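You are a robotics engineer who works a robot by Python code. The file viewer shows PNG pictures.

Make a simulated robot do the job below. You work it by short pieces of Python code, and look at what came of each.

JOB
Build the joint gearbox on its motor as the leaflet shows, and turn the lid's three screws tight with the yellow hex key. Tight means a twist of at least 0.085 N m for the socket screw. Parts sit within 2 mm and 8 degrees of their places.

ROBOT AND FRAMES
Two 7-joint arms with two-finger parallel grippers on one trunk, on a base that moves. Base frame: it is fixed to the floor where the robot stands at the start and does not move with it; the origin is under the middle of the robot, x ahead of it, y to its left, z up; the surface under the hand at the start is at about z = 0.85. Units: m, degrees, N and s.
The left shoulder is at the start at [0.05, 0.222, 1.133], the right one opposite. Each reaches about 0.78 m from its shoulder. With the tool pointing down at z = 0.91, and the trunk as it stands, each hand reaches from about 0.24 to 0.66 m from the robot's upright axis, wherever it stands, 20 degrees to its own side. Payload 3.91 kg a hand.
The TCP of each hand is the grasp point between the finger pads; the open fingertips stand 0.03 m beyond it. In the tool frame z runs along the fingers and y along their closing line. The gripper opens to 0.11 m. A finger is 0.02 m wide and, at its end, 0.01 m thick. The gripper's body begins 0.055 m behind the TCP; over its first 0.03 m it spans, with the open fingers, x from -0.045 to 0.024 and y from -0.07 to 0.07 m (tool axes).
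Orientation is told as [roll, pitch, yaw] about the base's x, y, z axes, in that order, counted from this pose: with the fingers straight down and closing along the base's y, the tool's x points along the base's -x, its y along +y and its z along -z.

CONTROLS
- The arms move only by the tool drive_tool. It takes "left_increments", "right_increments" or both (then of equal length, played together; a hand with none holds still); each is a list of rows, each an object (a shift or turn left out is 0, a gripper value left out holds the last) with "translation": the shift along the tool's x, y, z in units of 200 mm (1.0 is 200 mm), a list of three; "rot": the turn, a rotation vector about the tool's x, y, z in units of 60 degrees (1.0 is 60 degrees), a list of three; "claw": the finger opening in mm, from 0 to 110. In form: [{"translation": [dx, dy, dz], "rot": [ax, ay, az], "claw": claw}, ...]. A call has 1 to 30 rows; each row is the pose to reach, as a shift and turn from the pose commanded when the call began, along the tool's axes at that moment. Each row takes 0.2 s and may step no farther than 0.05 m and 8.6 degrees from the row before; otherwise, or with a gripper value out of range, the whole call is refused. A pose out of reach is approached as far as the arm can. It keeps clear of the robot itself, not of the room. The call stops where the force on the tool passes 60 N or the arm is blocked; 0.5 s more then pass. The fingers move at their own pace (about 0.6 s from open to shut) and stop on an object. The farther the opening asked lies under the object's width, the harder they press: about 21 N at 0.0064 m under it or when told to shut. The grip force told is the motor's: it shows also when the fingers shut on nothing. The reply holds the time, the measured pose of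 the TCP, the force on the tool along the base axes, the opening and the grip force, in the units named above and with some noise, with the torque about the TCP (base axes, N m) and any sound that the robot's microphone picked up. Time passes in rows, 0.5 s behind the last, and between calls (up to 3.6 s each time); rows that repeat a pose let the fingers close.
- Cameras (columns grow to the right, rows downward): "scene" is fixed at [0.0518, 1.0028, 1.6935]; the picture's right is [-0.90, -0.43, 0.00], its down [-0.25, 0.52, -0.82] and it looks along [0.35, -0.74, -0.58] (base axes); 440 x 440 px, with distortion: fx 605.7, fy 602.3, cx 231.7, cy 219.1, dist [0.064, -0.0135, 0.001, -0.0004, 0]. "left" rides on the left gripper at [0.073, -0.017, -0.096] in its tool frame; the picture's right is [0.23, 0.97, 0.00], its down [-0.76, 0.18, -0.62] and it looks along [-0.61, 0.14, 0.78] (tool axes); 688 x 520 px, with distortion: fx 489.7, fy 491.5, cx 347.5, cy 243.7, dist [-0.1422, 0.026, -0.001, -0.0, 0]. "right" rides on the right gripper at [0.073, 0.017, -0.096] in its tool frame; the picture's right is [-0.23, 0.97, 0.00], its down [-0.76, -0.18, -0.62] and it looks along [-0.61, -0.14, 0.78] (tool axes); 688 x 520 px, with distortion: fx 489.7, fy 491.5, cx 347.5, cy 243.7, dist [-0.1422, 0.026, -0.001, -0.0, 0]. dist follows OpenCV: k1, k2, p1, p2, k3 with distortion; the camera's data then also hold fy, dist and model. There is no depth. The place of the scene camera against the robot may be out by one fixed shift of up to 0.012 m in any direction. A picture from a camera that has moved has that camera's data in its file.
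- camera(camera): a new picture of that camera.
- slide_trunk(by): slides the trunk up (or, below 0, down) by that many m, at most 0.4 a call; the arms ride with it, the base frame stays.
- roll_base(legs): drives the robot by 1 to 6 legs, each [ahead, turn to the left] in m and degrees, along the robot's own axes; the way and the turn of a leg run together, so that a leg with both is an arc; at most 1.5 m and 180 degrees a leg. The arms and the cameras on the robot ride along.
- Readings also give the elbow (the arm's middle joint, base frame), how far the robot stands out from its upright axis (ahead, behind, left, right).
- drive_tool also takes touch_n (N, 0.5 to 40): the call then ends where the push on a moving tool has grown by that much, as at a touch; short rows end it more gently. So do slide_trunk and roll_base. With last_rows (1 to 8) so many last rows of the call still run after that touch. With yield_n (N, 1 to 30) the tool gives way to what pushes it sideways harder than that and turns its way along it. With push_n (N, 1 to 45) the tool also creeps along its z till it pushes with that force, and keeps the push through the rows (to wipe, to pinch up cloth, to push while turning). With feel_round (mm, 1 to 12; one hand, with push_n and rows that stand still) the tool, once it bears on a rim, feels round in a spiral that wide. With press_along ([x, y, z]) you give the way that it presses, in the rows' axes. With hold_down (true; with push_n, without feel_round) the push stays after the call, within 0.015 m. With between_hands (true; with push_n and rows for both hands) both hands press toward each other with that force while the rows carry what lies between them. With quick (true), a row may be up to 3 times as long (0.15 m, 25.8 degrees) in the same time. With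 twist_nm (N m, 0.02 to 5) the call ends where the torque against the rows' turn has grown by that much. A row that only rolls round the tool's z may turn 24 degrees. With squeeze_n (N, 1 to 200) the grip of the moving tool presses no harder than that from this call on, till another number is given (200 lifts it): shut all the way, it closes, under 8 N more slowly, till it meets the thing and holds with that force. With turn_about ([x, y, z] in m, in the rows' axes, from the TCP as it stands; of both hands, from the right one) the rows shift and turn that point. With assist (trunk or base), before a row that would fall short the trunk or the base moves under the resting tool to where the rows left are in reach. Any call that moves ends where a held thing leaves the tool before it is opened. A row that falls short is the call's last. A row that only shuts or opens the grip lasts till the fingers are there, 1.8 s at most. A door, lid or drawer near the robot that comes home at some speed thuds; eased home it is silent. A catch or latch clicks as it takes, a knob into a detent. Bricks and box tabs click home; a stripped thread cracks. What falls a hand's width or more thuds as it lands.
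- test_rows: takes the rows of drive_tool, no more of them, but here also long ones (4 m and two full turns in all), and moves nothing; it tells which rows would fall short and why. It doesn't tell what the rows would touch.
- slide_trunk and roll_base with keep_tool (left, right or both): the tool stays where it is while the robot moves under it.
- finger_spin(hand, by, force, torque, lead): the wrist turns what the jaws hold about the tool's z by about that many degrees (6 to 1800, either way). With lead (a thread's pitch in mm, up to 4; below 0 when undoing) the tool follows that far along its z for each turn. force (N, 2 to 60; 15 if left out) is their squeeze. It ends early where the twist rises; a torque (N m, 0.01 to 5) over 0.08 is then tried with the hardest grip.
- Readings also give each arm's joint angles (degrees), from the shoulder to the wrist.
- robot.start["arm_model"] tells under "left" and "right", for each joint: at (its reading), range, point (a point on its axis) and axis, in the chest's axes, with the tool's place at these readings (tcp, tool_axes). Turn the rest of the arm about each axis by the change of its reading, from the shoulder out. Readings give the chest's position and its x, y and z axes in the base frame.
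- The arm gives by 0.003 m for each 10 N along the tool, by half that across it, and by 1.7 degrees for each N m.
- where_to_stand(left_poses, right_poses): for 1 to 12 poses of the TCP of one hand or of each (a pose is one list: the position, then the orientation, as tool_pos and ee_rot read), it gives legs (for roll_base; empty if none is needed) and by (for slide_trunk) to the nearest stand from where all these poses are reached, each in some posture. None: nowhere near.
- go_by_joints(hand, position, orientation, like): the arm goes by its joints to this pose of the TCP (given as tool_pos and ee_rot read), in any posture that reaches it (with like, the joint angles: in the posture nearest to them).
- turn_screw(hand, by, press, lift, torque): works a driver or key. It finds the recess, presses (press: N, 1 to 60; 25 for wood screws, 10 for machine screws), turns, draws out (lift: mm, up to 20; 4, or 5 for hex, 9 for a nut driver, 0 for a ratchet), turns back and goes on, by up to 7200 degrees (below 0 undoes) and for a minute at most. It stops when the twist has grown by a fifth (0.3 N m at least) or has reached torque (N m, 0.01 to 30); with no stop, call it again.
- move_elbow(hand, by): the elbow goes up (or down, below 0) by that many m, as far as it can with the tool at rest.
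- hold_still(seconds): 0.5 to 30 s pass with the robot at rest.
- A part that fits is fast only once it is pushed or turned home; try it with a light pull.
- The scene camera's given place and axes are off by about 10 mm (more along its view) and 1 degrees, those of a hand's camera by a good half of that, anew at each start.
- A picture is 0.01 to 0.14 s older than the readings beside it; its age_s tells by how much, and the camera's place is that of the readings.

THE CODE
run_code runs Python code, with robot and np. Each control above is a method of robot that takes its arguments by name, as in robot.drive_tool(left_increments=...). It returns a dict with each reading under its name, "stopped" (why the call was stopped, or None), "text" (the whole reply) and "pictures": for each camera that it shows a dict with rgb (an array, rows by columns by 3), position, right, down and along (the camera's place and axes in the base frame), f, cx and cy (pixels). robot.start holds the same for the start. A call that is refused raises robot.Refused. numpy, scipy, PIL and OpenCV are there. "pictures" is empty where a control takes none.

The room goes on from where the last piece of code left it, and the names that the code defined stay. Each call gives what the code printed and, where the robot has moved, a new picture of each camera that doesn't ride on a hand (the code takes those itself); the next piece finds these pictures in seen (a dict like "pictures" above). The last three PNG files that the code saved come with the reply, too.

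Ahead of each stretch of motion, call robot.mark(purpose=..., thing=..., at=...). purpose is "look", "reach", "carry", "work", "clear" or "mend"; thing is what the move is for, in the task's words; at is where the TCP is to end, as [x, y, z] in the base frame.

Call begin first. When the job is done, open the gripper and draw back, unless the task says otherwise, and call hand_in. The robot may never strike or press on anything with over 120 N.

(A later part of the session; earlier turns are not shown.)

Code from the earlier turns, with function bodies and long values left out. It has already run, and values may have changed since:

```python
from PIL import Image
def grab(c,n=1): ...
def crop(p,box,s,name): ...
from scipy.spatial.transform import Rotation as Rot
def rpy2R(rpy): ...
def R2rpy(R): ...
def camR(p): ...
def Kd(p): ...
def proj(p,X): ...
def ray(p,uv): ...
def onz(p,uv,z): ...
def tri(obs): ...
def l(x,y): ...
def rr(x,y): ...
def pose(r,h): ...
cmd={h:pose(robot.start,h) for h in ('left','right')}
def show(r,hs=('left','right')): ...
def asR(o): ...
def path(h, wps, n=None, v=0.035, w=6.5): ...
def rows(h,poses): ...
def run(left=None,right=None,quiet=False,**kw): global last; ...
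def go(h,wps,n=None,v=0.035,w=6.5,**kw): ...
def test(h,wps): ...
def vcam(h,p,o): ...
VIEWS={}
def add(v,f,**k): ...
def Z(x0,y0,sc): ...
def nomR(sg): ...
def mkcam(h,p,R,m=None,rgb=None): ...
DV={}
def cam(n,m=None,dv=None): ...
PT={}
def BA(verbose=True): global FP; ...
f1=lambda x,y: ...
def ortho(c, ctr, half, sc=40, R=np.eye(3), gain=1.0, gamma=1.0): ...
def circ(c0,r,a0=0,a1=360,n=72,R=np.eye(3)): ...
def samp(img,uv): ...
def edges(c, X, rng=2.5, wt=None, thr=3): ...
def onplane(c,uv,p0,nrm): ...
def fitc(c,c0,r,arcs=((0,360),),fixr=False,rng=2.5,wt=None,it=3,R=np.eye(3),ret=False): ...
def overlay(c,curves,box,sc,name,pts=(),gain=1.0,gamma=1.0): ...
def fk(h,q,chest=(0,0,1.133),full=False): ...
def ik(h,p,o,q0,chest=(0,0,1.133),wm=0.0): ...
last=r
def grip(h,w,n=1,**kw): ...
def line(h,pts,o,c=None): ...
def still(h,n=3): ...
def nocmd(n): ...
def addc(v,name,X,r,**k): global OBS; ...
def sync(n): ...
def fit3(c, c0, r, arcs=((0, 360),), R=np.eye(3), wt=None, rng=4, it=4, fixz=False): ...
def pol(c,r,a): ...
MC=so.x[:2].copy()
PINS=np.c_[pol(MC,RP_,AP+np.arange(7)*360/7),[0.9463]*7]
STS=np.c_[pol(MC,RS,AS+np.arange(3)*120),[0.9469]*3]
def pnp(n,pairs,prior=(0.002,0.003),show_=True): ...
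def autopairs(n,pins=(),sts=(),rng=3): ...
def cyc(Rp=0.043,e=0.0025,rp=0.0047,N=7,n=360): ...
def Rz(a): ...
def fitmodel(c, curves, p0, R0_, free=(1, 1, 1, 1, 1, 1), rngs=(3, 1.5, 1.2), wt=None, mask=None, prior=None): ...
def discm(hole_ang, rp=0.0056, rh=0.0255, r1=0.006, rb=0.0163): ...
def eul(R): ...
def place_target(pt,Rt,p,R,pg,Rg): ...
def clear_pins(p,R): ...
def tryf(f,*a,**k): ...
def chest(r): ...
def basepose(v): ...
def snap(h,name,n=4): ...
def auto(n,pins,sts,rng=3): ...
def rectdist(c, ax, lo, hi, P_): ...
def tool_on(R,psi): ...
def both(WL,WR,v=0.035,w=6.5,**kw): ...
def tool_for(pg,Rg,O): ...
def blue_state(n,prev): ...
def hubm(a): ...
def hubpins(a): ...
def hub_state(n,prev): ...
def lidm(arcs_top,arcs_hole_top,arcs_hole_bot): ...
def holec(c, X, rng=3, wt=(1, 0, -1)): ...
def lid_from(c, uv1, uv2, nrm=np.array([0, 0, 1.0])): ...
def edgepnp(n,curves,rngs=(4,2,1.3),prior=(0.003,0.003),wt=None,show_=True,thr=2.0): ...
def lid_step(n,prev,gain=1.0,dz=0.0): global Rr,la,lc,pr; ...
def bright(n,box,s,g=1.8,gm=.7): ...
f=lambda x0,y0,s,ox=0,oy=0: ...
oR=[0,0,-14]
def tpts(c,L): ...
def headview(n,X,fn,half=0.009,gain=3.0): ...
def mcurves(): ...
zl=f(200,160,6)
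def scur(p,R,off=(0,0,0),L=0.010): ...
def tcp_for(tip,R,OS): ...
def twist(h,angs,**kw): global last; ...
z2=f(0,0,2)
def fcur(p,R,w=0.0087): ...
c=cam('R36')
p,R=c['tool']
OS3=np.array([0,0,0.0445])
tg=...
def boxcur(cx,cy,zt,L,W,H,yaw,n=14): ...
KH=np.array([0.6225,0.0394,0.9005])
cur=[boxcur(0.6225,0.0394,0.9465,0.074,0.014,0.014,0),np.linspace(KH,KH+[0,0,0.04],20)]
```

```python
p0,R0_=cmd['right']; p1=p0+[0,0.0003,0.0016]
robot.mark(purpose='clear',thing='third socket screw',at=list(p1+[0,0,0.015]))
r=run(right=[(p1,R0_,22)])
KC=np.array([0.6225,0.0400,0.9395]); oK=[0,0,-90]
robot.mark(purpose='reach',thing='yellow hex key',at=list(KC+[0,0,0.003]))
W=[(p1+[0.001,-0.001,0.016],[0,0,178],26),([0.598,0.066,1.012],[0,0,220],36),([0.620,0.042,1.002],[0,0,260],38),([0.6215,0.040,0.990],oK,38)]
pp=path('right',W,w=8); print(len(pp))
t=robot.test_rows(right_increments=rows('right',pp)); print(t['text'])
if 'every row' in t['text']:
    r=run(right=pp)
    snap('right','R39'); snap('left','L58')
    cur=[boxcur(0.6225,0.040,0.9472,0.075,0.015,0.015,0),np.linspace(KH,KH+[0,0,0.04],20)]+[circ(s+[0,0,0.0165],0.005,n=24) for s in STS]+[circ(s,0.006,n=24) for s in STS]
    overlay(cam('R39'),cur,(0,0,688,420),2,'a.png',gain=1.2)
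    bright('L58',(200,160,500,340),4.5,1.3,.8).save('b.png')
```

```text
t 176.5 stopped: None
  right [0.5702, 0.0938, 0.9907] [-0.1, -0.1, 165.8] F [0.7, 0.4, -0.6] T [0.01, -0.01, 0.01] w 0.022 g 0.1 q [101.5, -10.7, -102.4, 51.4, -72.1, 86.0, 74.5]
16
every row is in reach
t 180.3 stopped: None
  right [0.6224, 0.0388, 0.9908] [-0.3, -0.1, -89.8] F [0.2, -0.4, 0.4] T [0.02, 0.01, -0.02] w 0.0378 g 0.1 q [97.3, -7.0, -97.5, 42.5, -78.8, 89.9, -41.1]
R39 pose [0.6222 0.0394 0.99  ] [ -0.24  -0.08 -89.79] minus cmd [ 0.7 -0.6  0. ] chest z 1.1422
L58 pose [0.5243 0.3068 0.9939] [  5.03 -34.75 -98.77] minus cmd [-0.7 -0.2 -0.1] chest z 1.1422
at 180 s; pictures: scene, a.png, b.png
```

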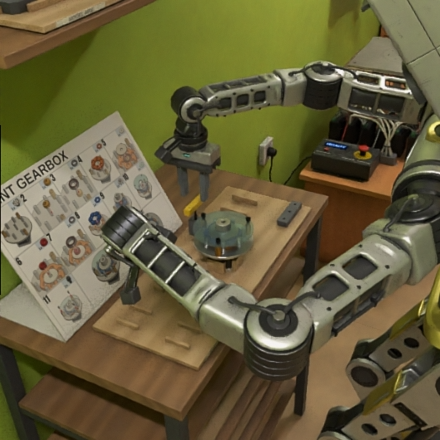

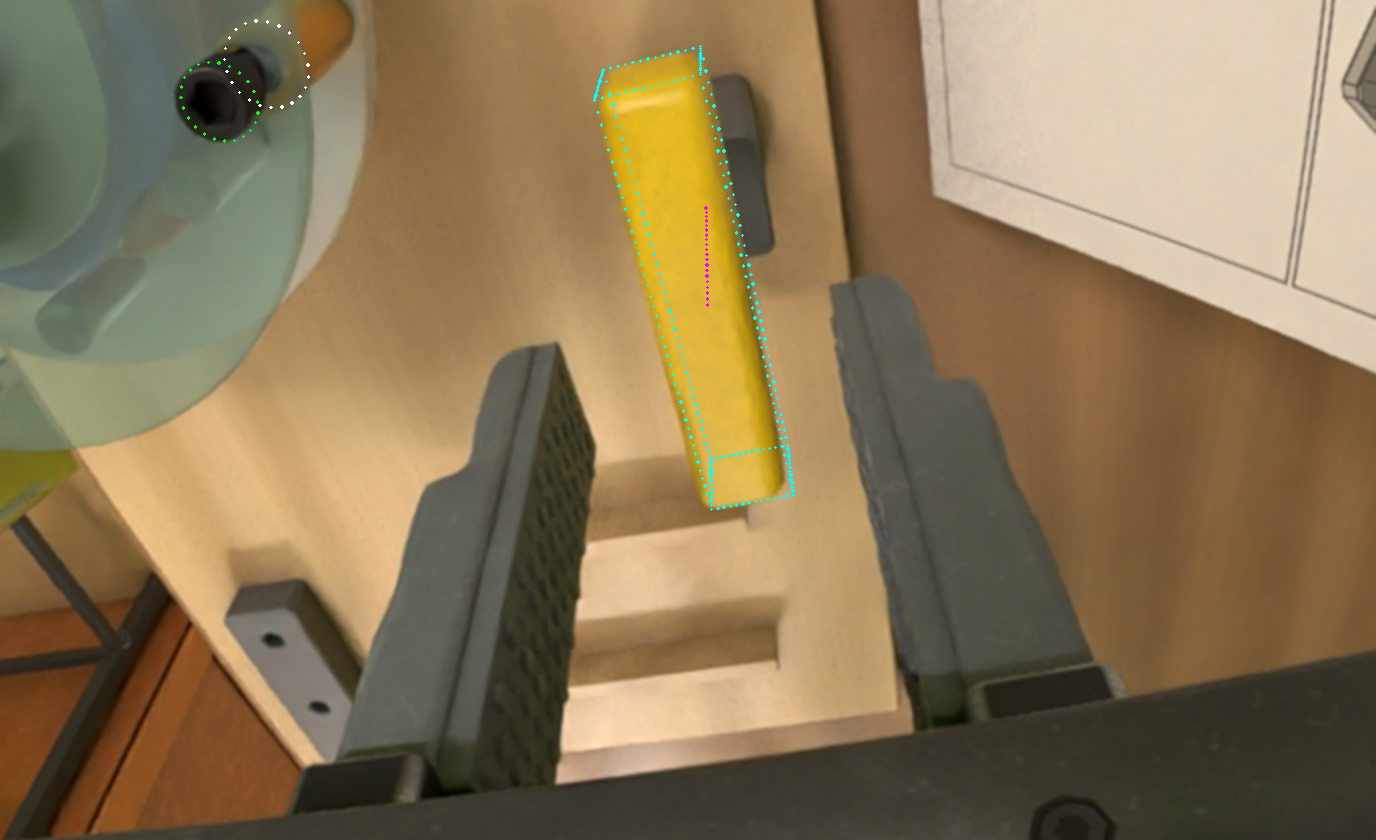

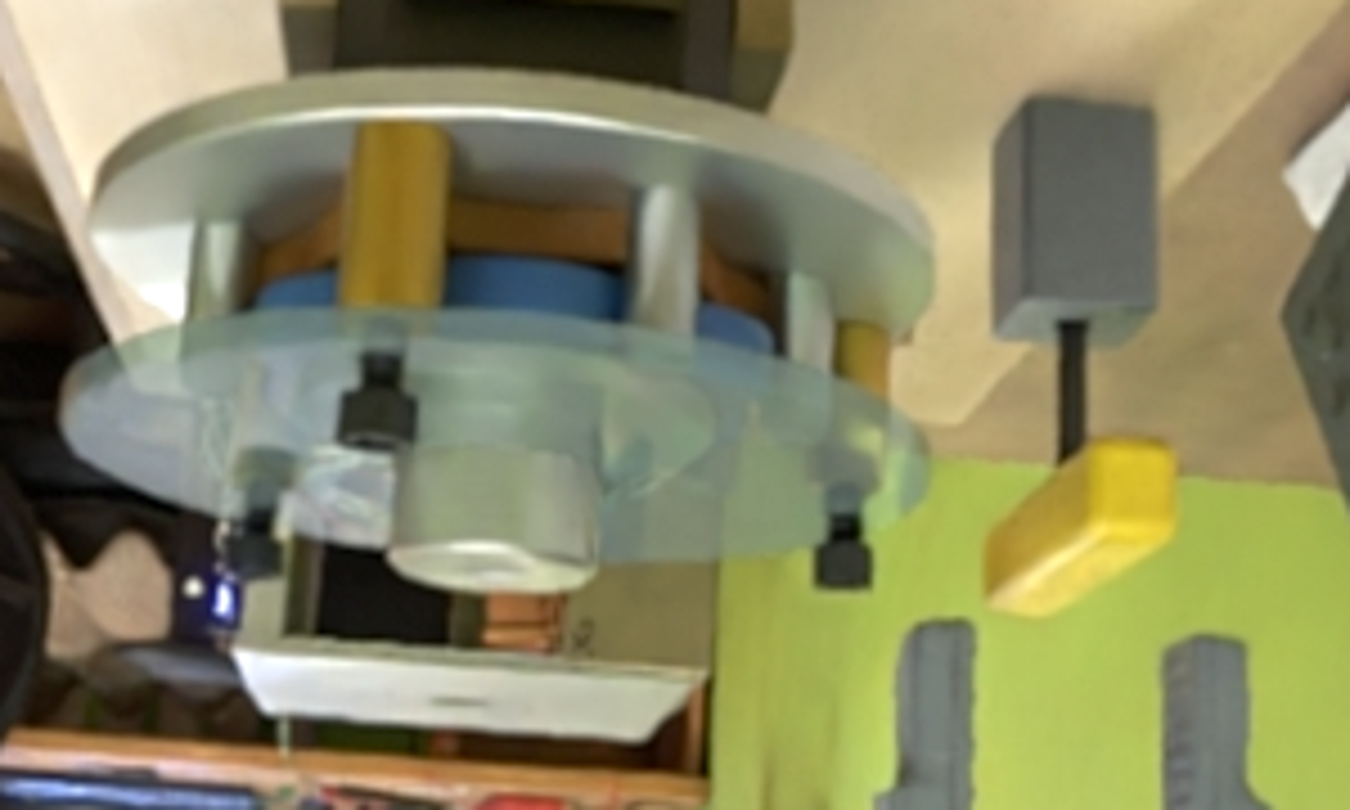

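```python
sync('R39'); oK=[0,0,-90.5]
r=go('right',[([0.6220,0.0399,0.943],oK,26)],n=5)
snap('right','R40'); snap('left','L59')
c=cam('R40'); p,R=c['tool']
cur=[boxcur(p[0],p[1],0.9472,0.075,0.015,0.015,R2rpy(R)[2]+90),np.linspace(np.r_[p[:2],0.9005],np.r_[p[:2],0.93],20)]
overlay(c,cur,(220,60,480,420),3.4,'a.png',gain=1.2)
bright('L59',(405,200,485,320),9,1.3,.8).save('b.png')
```

```text
sync [ 0.7373 -0.6388  0.0199] [0.6222 0.0394 0.99  ] [ -0.2387  -0.084  -89.7935]
t 182.0 stopped: None
  right [0.6228, 0.0395, 0.9422] [0.2, -0.1, -90.3] F [-0.3, -1.2, -1.4] T [0.0, -0.01, -0.02] w 0.0263 g 0.0 q [92.6, -6.8, -99.6, 43.3, -81.0, 85.1, -40.1]
R40 pose [0.6233 0.0397 0.9413] [  0.15  -0.02 -90.22] minus cmd [ 1.3 -0.2 -1.7] chest z 1.1422
L59 pose [0.5243 0.3068 0.9939] [  5.03 -34.75 -98.77] minus cmd [-0.7 -0.2 -0.1] chest z 1.1422
at 182 s; pictures: scene, a.png, b.png
```

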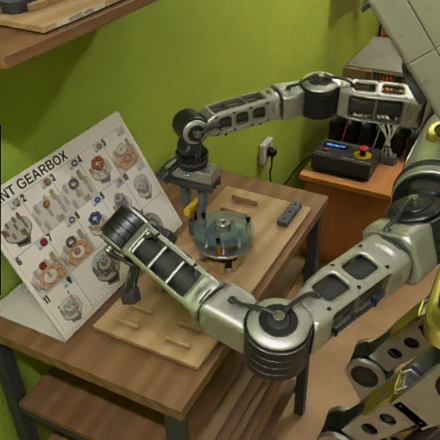

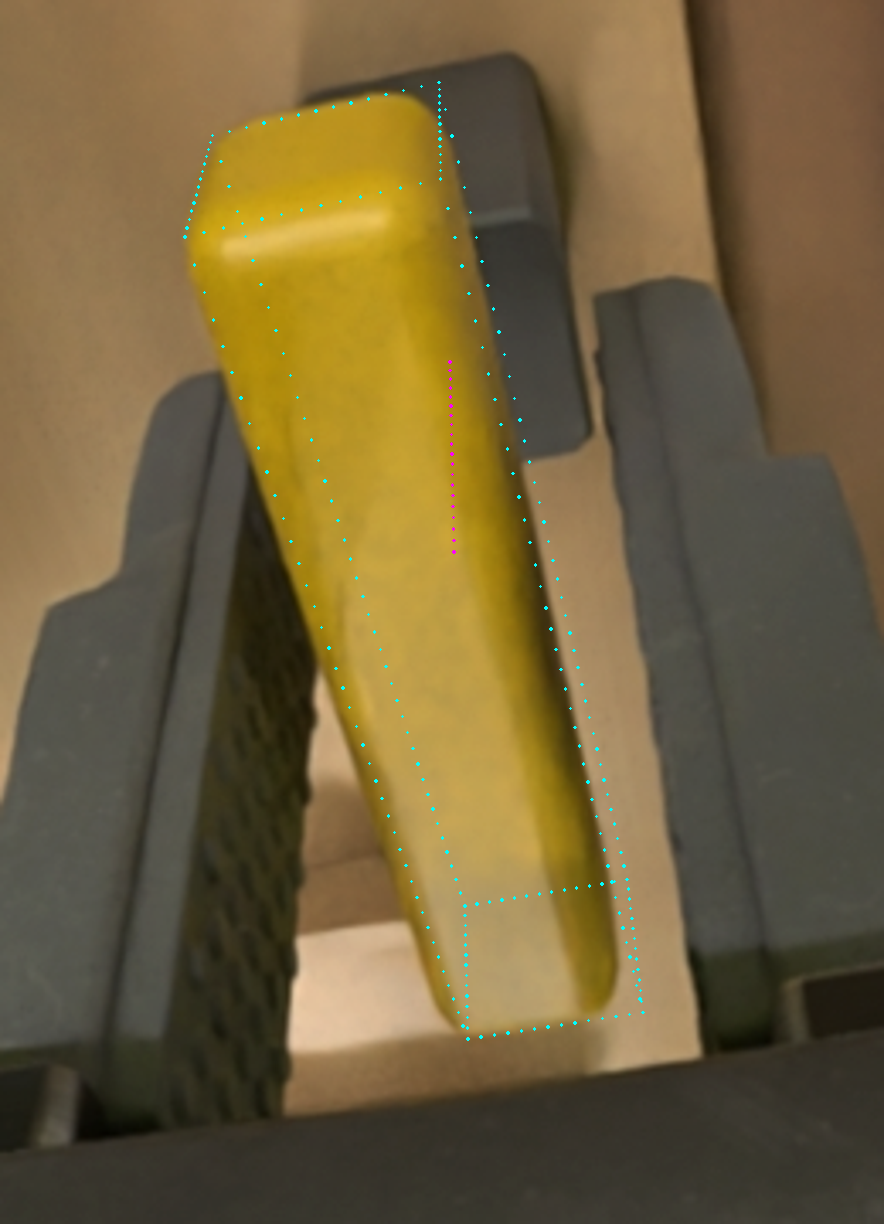

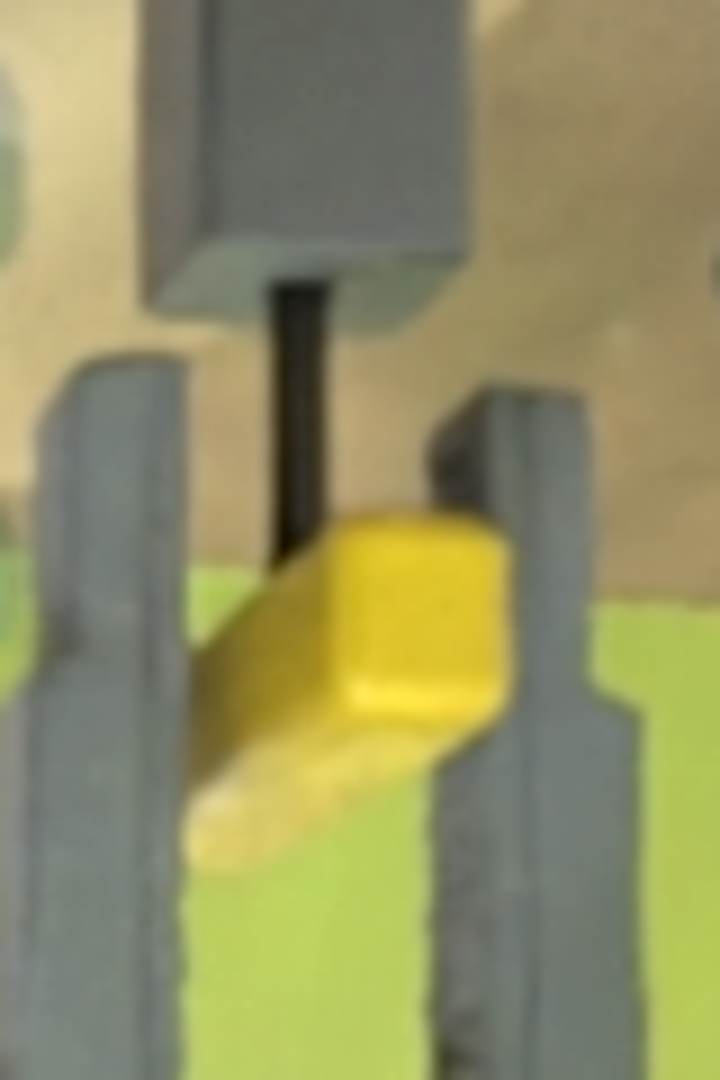

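```python
p0,R0_=cmd['right']; p0=p0+[-0.0007,0,0]
r=run(right=[(p0,R0_,18),(p0,R0_,0),(p0,R0_,0)])
snap('right','R41'); snap('left','L60')
KGRIP=cam('R41')['tool']; KCMD=cmd['right']
robot.mark(purpose='carry',thing='yellow hex key',at=list(STS[0]+[0,0,0.1]))
save=cmd['right']; cmd['right']=(p0+np.array([0,0,0.040]),R0_)
W=[(np.r_[p0[:2],1.02],[0,0,-80],0),([0.606,0.058,1.056],[0,0,-52],0),(np.r_[STS[0][:2]+[0.003,-0.003],1.062],[0,0,-19],0),(np.r_[STS[0][:2],1.052],oR,0)]
pp=path('right',W,w=7.5); cmd['right']=save
pp=[(p0+[0,0,0.003],R0_,0),(p0+[0,0,0.011],R0_,0),(p0+[0,0,0.023],R0_,0),(p0+[0,0,0.036],R0_,0)]+pp
print(np.array([np.r_[a[0],R2rpy(a[1])[2]] for a in pp]).round(4))
t=robot.test_rows(right_increments=rows('right',pp)); print(t['text'])
print(last['right_width'],last['right_force'])
```

```text
t 183.3 stopped: None
  right [0.6207, 0.0391, 0.9432] [0.2, -0.1, -90.3] F [0.1, 0.1, -0.3] T [-0.01, 0.02, 0.03] w 0.0154 g 20.8 q [92.7, -6.6, -99.6, 44.0, -81.0, 85.0, -39.6]
R41 pose [0.6212 0.0402 0.9422] [  0.18   0.01 -90.3 ] minus cmd [-0.1  0.3 -0.8] chest z 1.1422
L60 pose [0.5243 0.3068 0.9939] [  5.03 -34.75 -98.77] minus cmd [-0.7 -0.2 -0.1] chest z 1.1422
[[  0.6213   0.0399   0.946  -90.5   ]
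 [  0.6213   0.0399   0.954  -90.5   ]
 [  0.6213   0.0399   0.966  -90.5   ]
 [  0.6213   0.0399   0.979  -90.5   ]
 [  0.6213   0.0399   0.9889 -89.0854]
 [  0.6213   0.0399   1.0058 -84.8417]
 [  0.6212   0.0401   1.024  -77.9952]
 [  0.6187   0.043    1.0371 -70.6394]
 [  0.6142   0.0484   1.0474 -63.2837]
 [  0.6088   0.0548   1.0541 -55.9279]
 [  0.6034   0.0609   1.0571 -48.5721]
 [  0.5966   0.0683   1.0591 -41.2163]
 [  0.5888   0.0764   1.0606 -33.8606]
 [  0.5814   0.0842   1.0616 -26.5048]
 [  0.5756   0.0902   1.062  -19.6583]
 [  0.5729   0.0929   1.0556 -15.4146]
 [  0.5721   0.0936   1.052  -14.    ]]
every row is in reach
0.0154 [0.1, 0.1, -0.3]
at 183 s; pictures: scene
```

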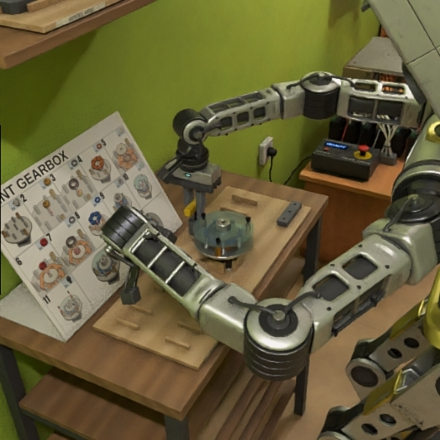

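```python
r=run(right=pp)
snap('right','R42'); snap('left','L61')
bright('R42',(0,0,688,420),2,1.3,.8).save('a.png')
bright('L61',(345,240,435,360),9,1.4,.8).save('b.png')
bright('R42',(300,50,400,170),9,1.6,.8).save('c.png')
```

```text
t 187.0 stopped: None
  right [0.5726, 0.0928, 1.0501] [0.1, -0.4, -14.1] F [0.4, 0.0, -0.9] T [-0.02, 0.01, 0.02] w 0.0154 g 20.9 q [102.7, -11.3, -90.6, 47.7, -79.0, 95.8, -106.3]
R42 pose [0.572  0.0932 1.0507] [  0.13  -0.43 -14.09] minus cmd [-0.1 -0.4 -1.3] chest z 1.1422
L61 pose [0.5243 0.3068 0.9939] [  5.03 -34.75 -98.77] minus cmd [-0.7 -0.2 -0.1] chest z 1.1422
at 187 s; pictures: scene, a.png, b.png, c.png
```

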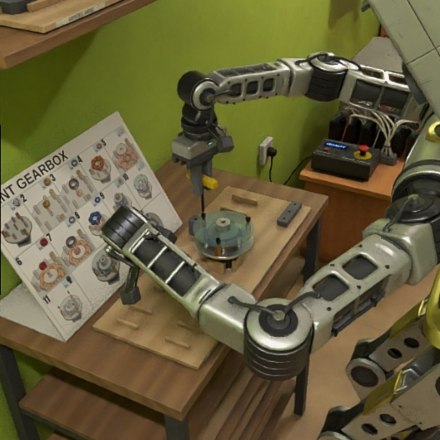

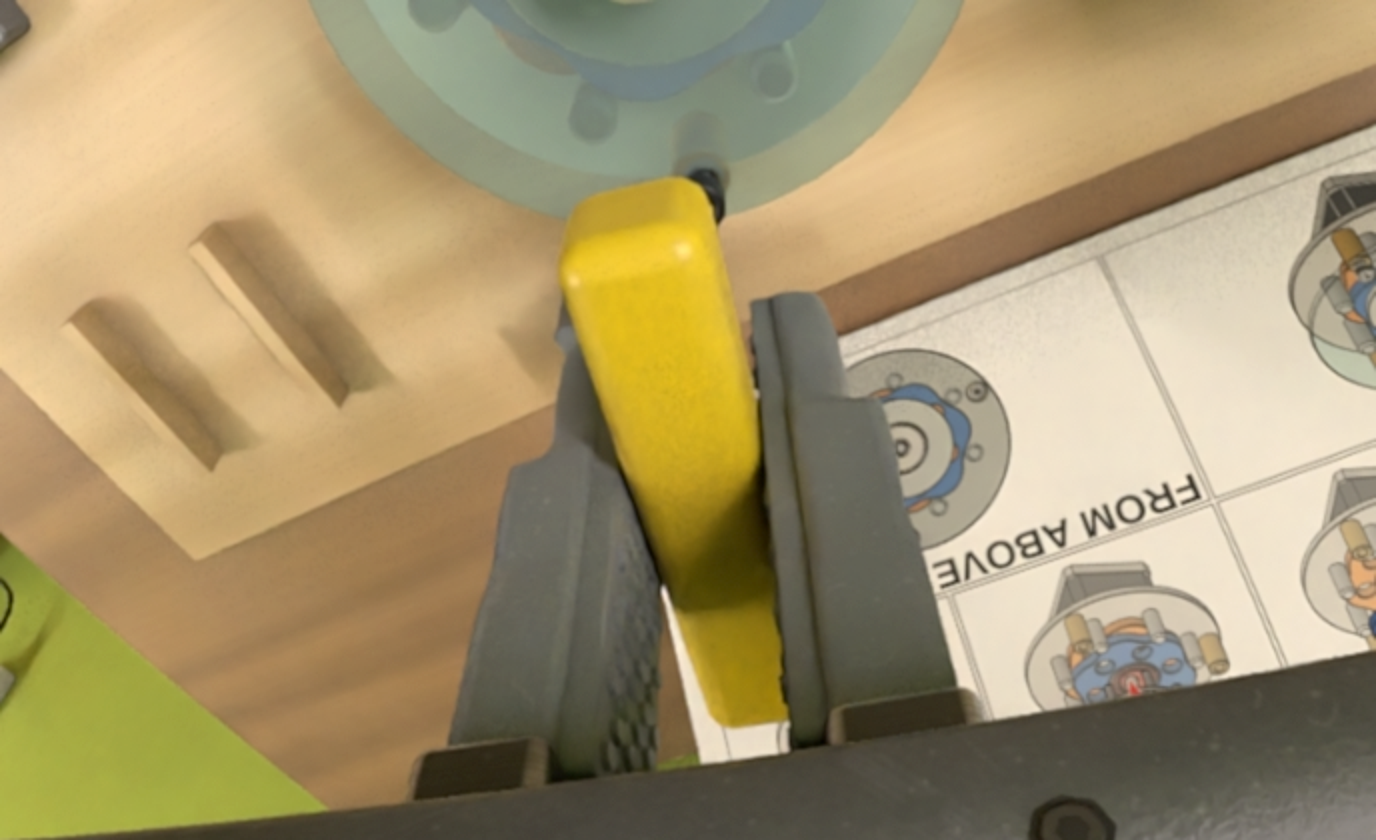

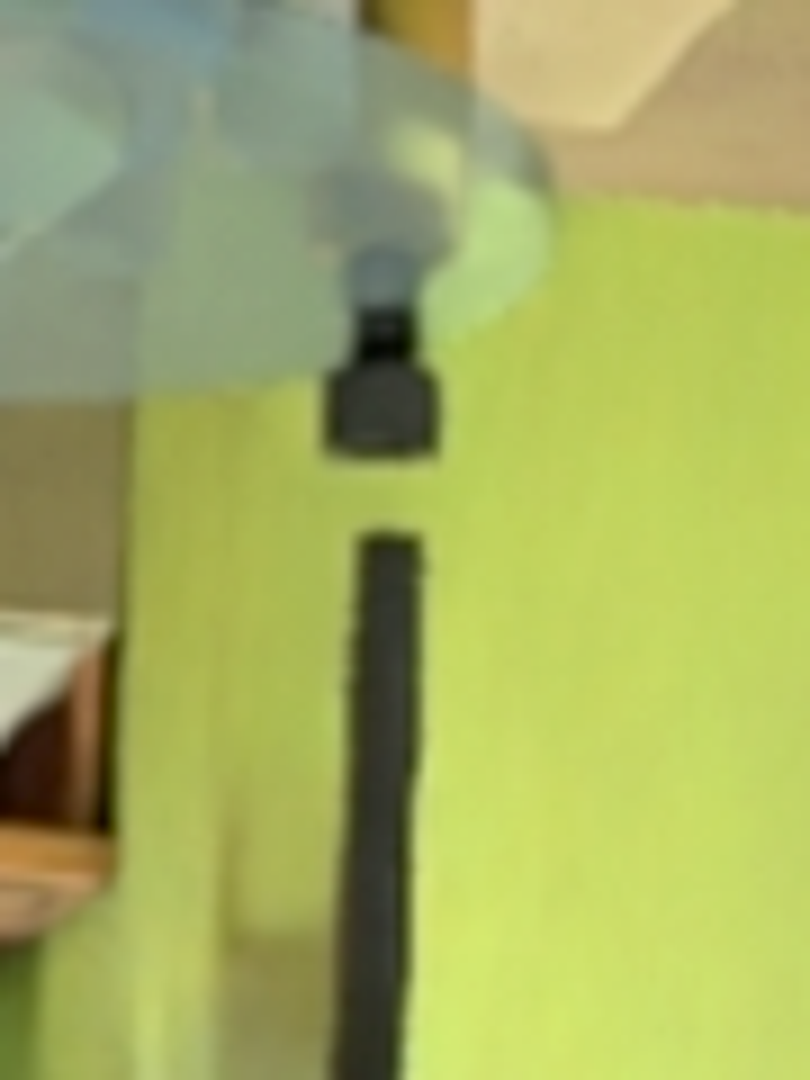

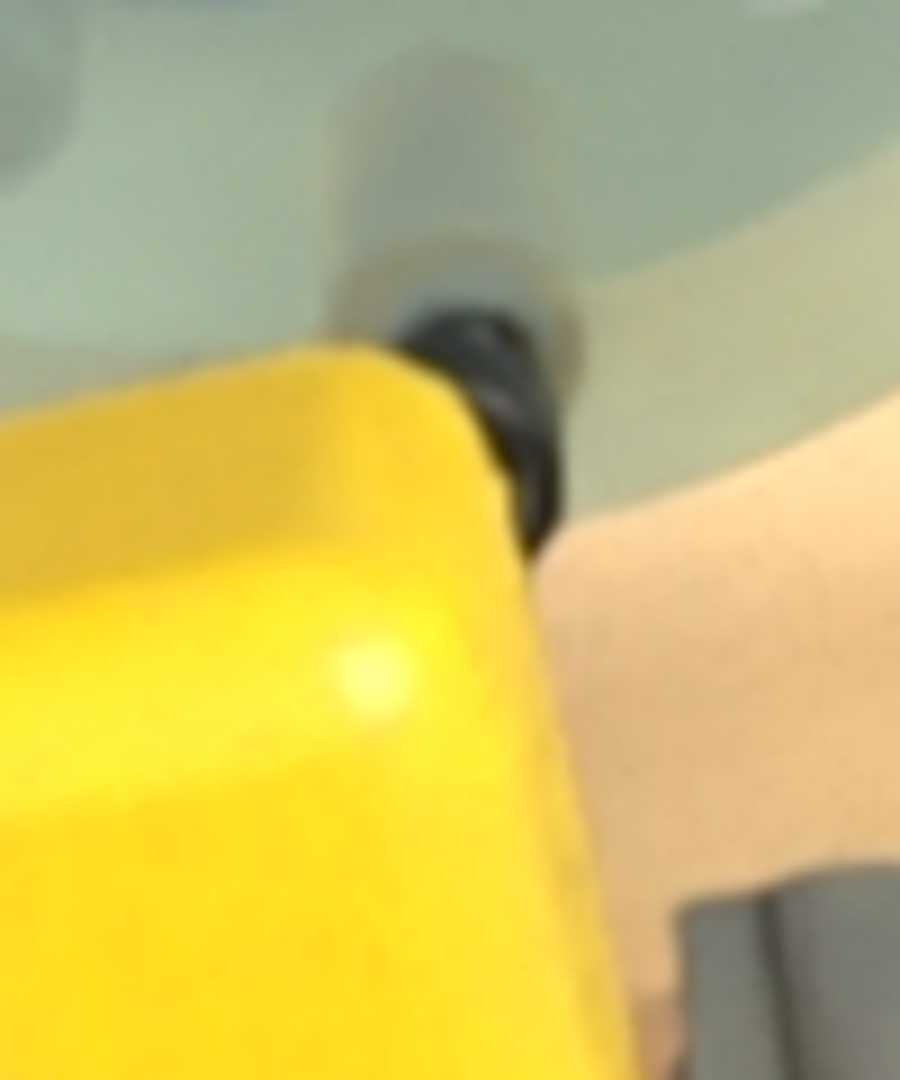

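```python
z9=f(300,50,9); zk=f(345,240,9)
c=pnp('R42',[(STS[0],z9(457,347))]*3+[(PINS[6],z2(592,117)),(PINS[0],z2(773,77))],prior=(0.003,0.0012))
cl=pnp('L61',[(STS[0],zk(386,252))]*3+[(STS[1],zl(514,432)),(np.r_[MC[:2],0.9672],zl(659,761))],prior=(0.003,0.0012))
p,R=c['tool']
def ony(c,uv,y):
    v=ray(c,uv)[0]; return c['position']+v*(y-c['position'][1])/v[1]
tipL=ony(cl,zk(391,540),STS[0][1]); topL=ony(cl,zk(382,452),STS[0][1]); up=ony(cl,zk(366,1070),STS[0][1])
print('tip',tipL,'head top',topL,'shaft up',up)
KL=p[2]-tipL[2]; print('KL',KL,'tool-axis tip',p+R[:,2]*KL,STS[0],'axis at up',p+R[:,2]*(p[2]-up[2]))
```

```text
R42 pnp [0.5736 0.0928 1.0478] [  0.13  -0.43 -14.09] res [-0.2 -0.2 -0.2 -0.2 -0.2 -0.2  0.2  1.5  1.8  0.1] rd-true [-1.  -0.   2.3]
L61 pnp [0.5253 0.3084 0.9933] [  5.05 -34.76 -98.8 ] res [-0.   0.  -0.   0.  -0.   0.   0.6 -0.6 -0.5  0.7] rd-true [-1.7 -1.1  1.1]
tip [0.5733 0.0936 0.9693] head top [0.5723 0.0936 0.9626] shaft up [0.5728 0.0936 1.009 ]
KL 0.07852999503826441 tool-axis tip [0.5742 0.0929 0.9693] [0.5721 0.0936 0.9469] axis at up [0.5739 0.0928 1.009 ]
at 187 s; pictures: none, as the robot has not moved
```

```python
KL=0.081
robot.mark(purpose='work',thing='lid screw (far one) with the yellow hex key',at=list(STS[0]+[0,0,0.088]))
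r=robot.turn_screw(hand='right',by=2700,press=10,lift=5,torque=0.14); last=r; cmd['right']=pose(r,'right')
print(r['text'])
snap('right','R43'); snap('left','L62')
bright('L62',(345,240,435,360),9,1.4,.8).save('b.png')
bright('R43',(0,0,688,420),2,1.3,.8).save('a.png')
```

```text
time_s: 245.5
left_tool_pos: [0.5236, 0.3073, 0.9947]
left_ee_rot: [5.0, -34.7, -98.7]
left_force: [0.1, -0.7, 0.5]
left_torque: [-0.02, 0.01, 0.02]
left_width: 0.0995
left_grasp_force: 0.1
left_joint angles: [71.9, 68.8, -64.9, 90.4, 116.4, -85.6, -76.4]
left_elbow: [0.2498, 0.4927, 1.112]
right_tool_pos: [0.5711, 0.0921, 1.0484]
right_ee_rot: [-1.6, 0.4, 97.7]
right_force: [0.1, -0.2, -0.4]
right_torque: [-0.01, -0.03, -0.01]
right_width: 0.0154
right_grasp_force: 21.2
right_joint angles: [107.3, -10.8, -99.8, 50.0, -70.1, 90.6, 142.0]
right_elbow: [0.404, -0.1455, 1.2265]
trunk travel left (down, up): [-0.384, 0.098]
robot x, y, heading: [0.0786, 0.0012, 0.1]
stands out: [0.55, 0.293, 0.555, 0.293]
chest position: [0.079, 0.0005, 1.1424]
chest axes: [[1.0, 0.0014, 0.0], [-0.0014, 1.0, 0.0001], [0.0, -0.0001, 1.0]]
turned: 81.0
R43 pose [0.5713 0.0927 1.0478] [-1.54  0.43 97.75] minus cmd [ 0.2  0.6 -0.6] chest z 1.1422
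L62 pose [0.5243 0.3068 0.9941] [  5.04 -34.75 -98.78] minus cmd [-0.7 -0.2  0.1] chest z 1.1422
at 245 s; pictures: scene, b.png, a.png
```

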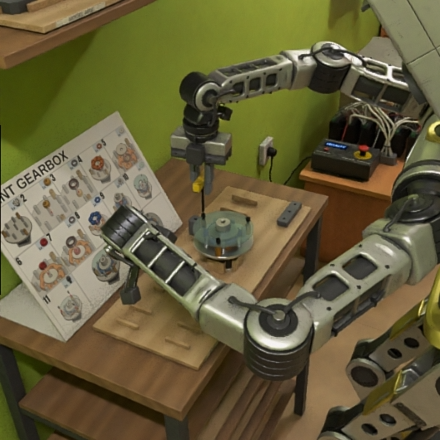

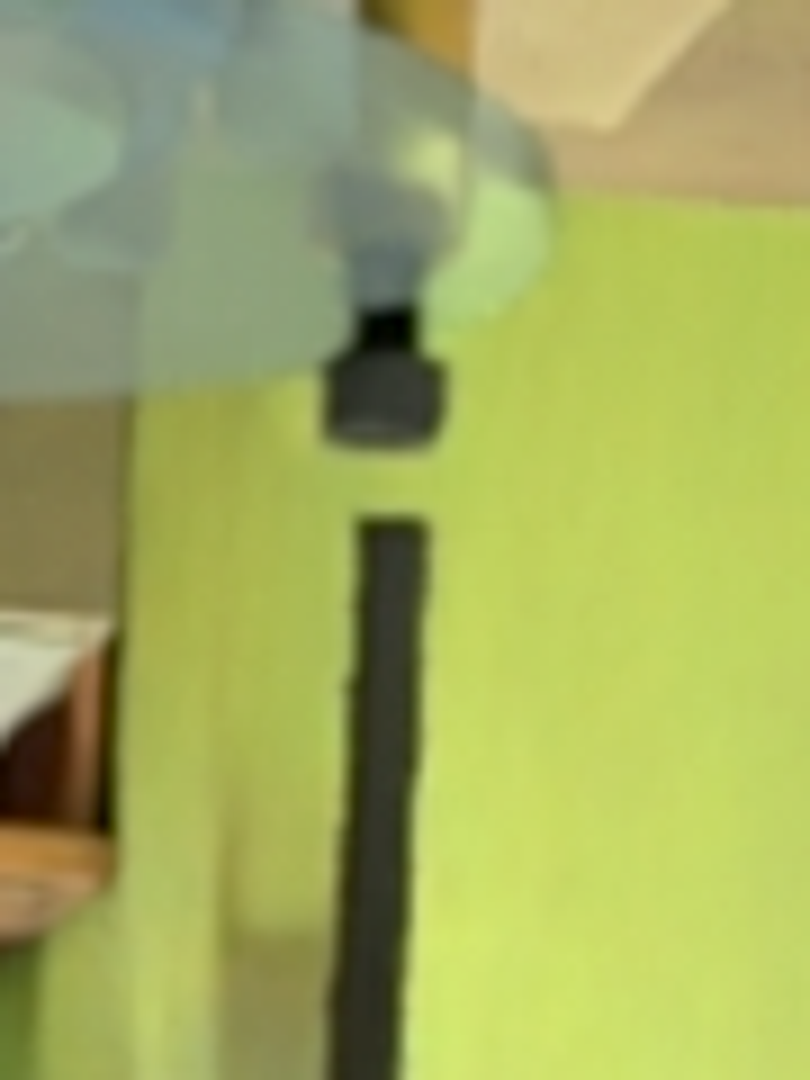

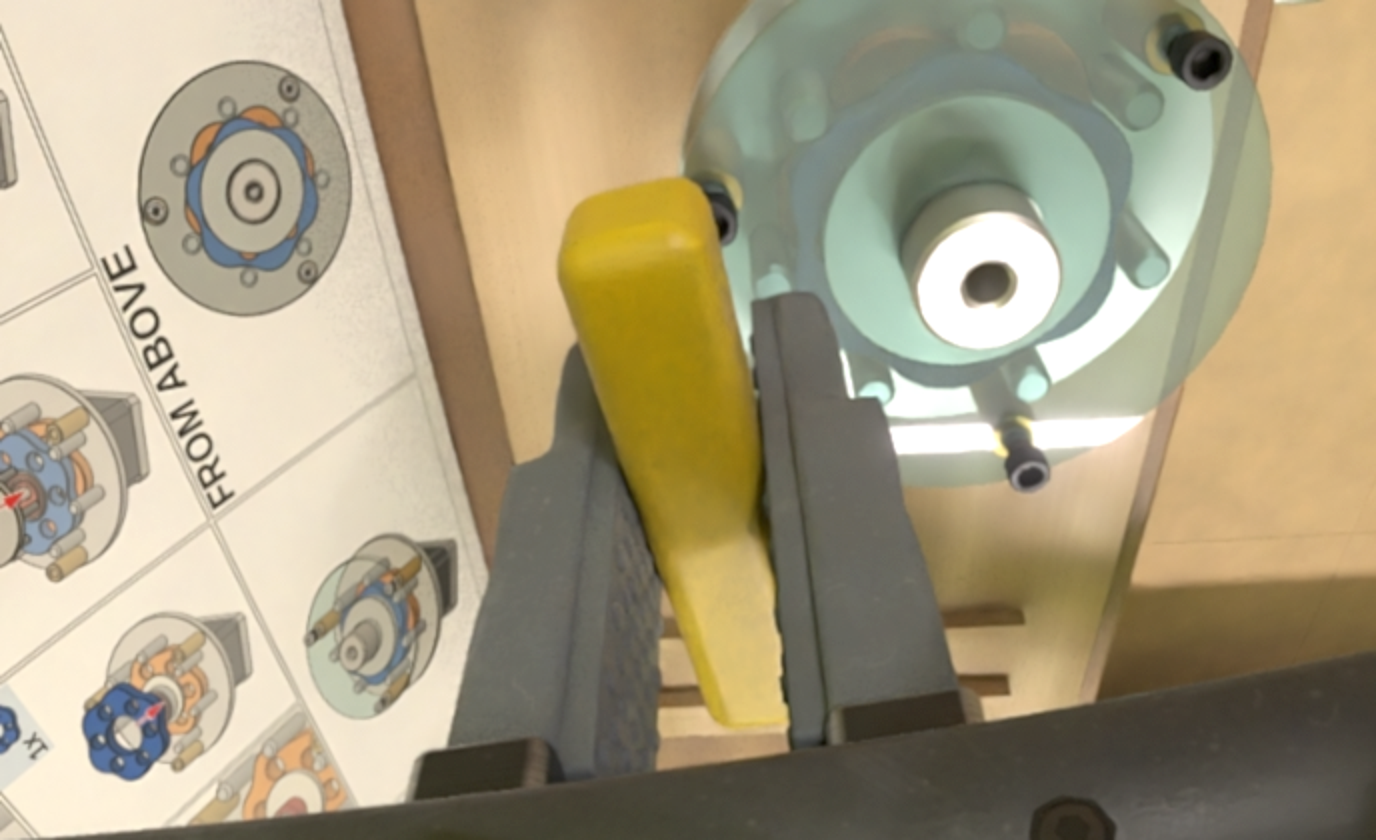

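```python
for k,v in r.items():
    if k not in('text','pictures') and not k.startswith('left'): print(k,':',v)
W=Image.new('RGB',(1500,900))
W.paste(bright('L61',(368,255,408,315),15,1.4,.8),(0,0)); W.paste(bright('L62',(368,255,408,315),15,1.4,.8),(700,0)); W.save('a.png')
```

```text
stopped : None
time_s : 245.5
right_tool_pos : [0.5711, 0.0921, 1.0484]
right_ee_rot : [-1.6, 0.4, 97.7]
right_force : [0.1, -0.2, -0.4]
right_torque : [-0.01, -0.03, -0.01]
right_width : 0.0154
right_grasp_force : 21.2
right_joint angles : [107.3, -10.8, -99.8, 50.0, -70.1, 90.6, 142.0]
right_elbow : [0.404, -0.1455, 1.2265]
trunk travel left (down, up) : [-0.384, 0.098]
robot x, y, heading : [0.0786, 0.0012, 0.1]
stands out : [0.55, 0.293, 0.555, 0.293]
chest position : [0.079, 0.0005, 1.1424]
chest axes : [[1.0, 0.0014, 0.0], [-0.0014, 1.0, 0.0001], [0.0, -0.0001, 1.0]]
turned : 81.0
at 245 s; pictures: a.png
```

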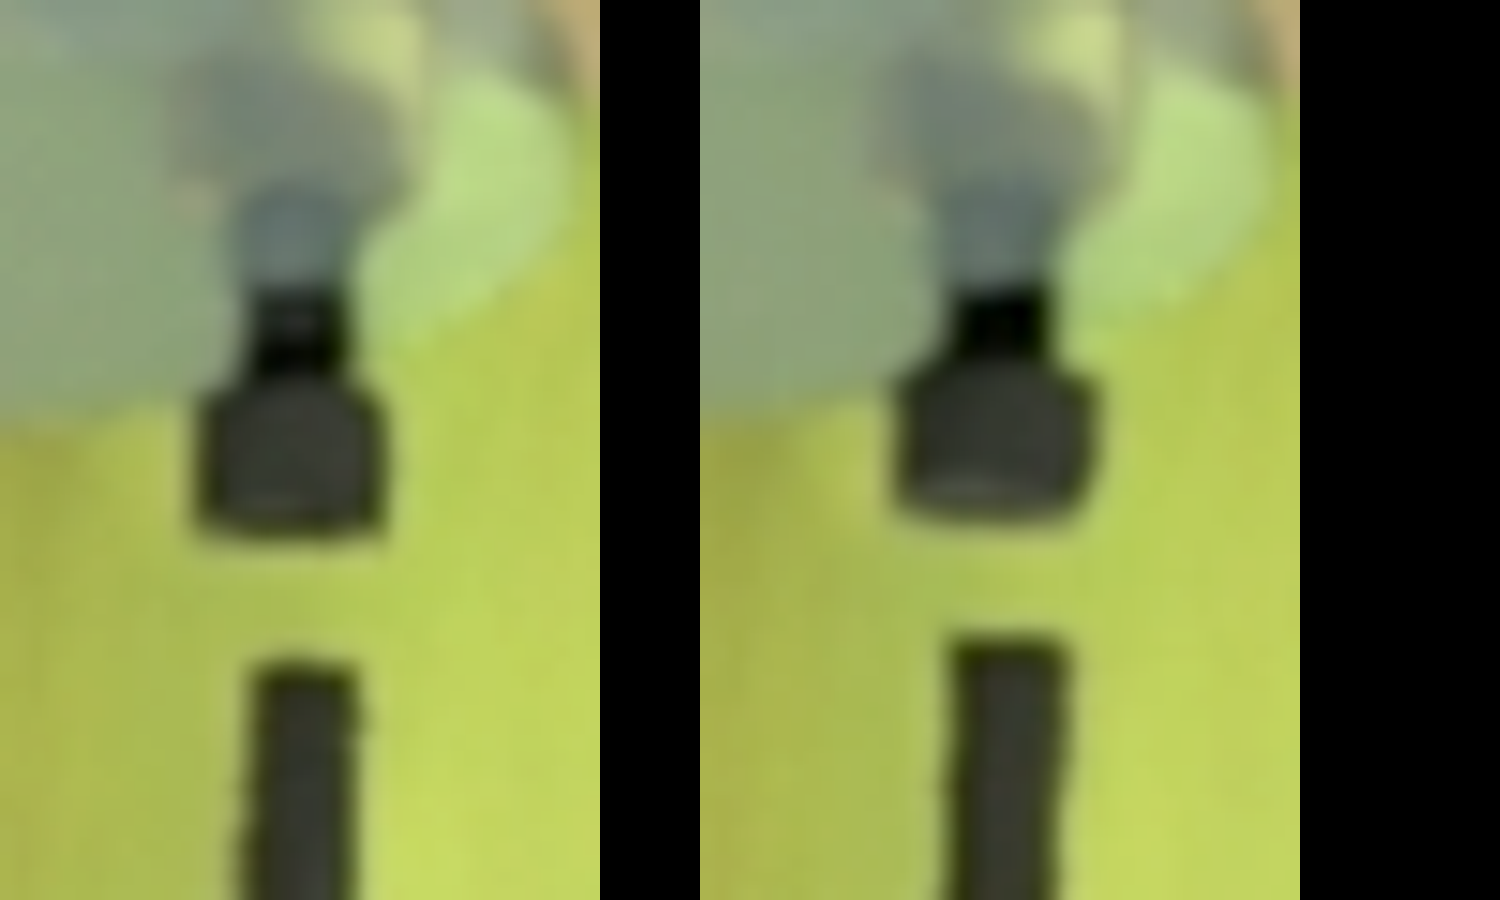

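```python
bright('R43',(330,0,650,260),4.4,1.1,.9).save('a.png')
bright('R43',(335,70,385,130),16,1.5,.8).save('b.png')
W=Image.new('RGB',(1400,700))
c=cam('R43')
for i,k in enumerate((1,2)):
    I=ortho(c,STS[k]+[0,0,0.0158],0.007,50,gain=2.5,gamma=.8); W.paste(I,(700*i,0))
W.save('c.png')
```

```text
at 245 s; pictures: a.png, b.png, c.png
```

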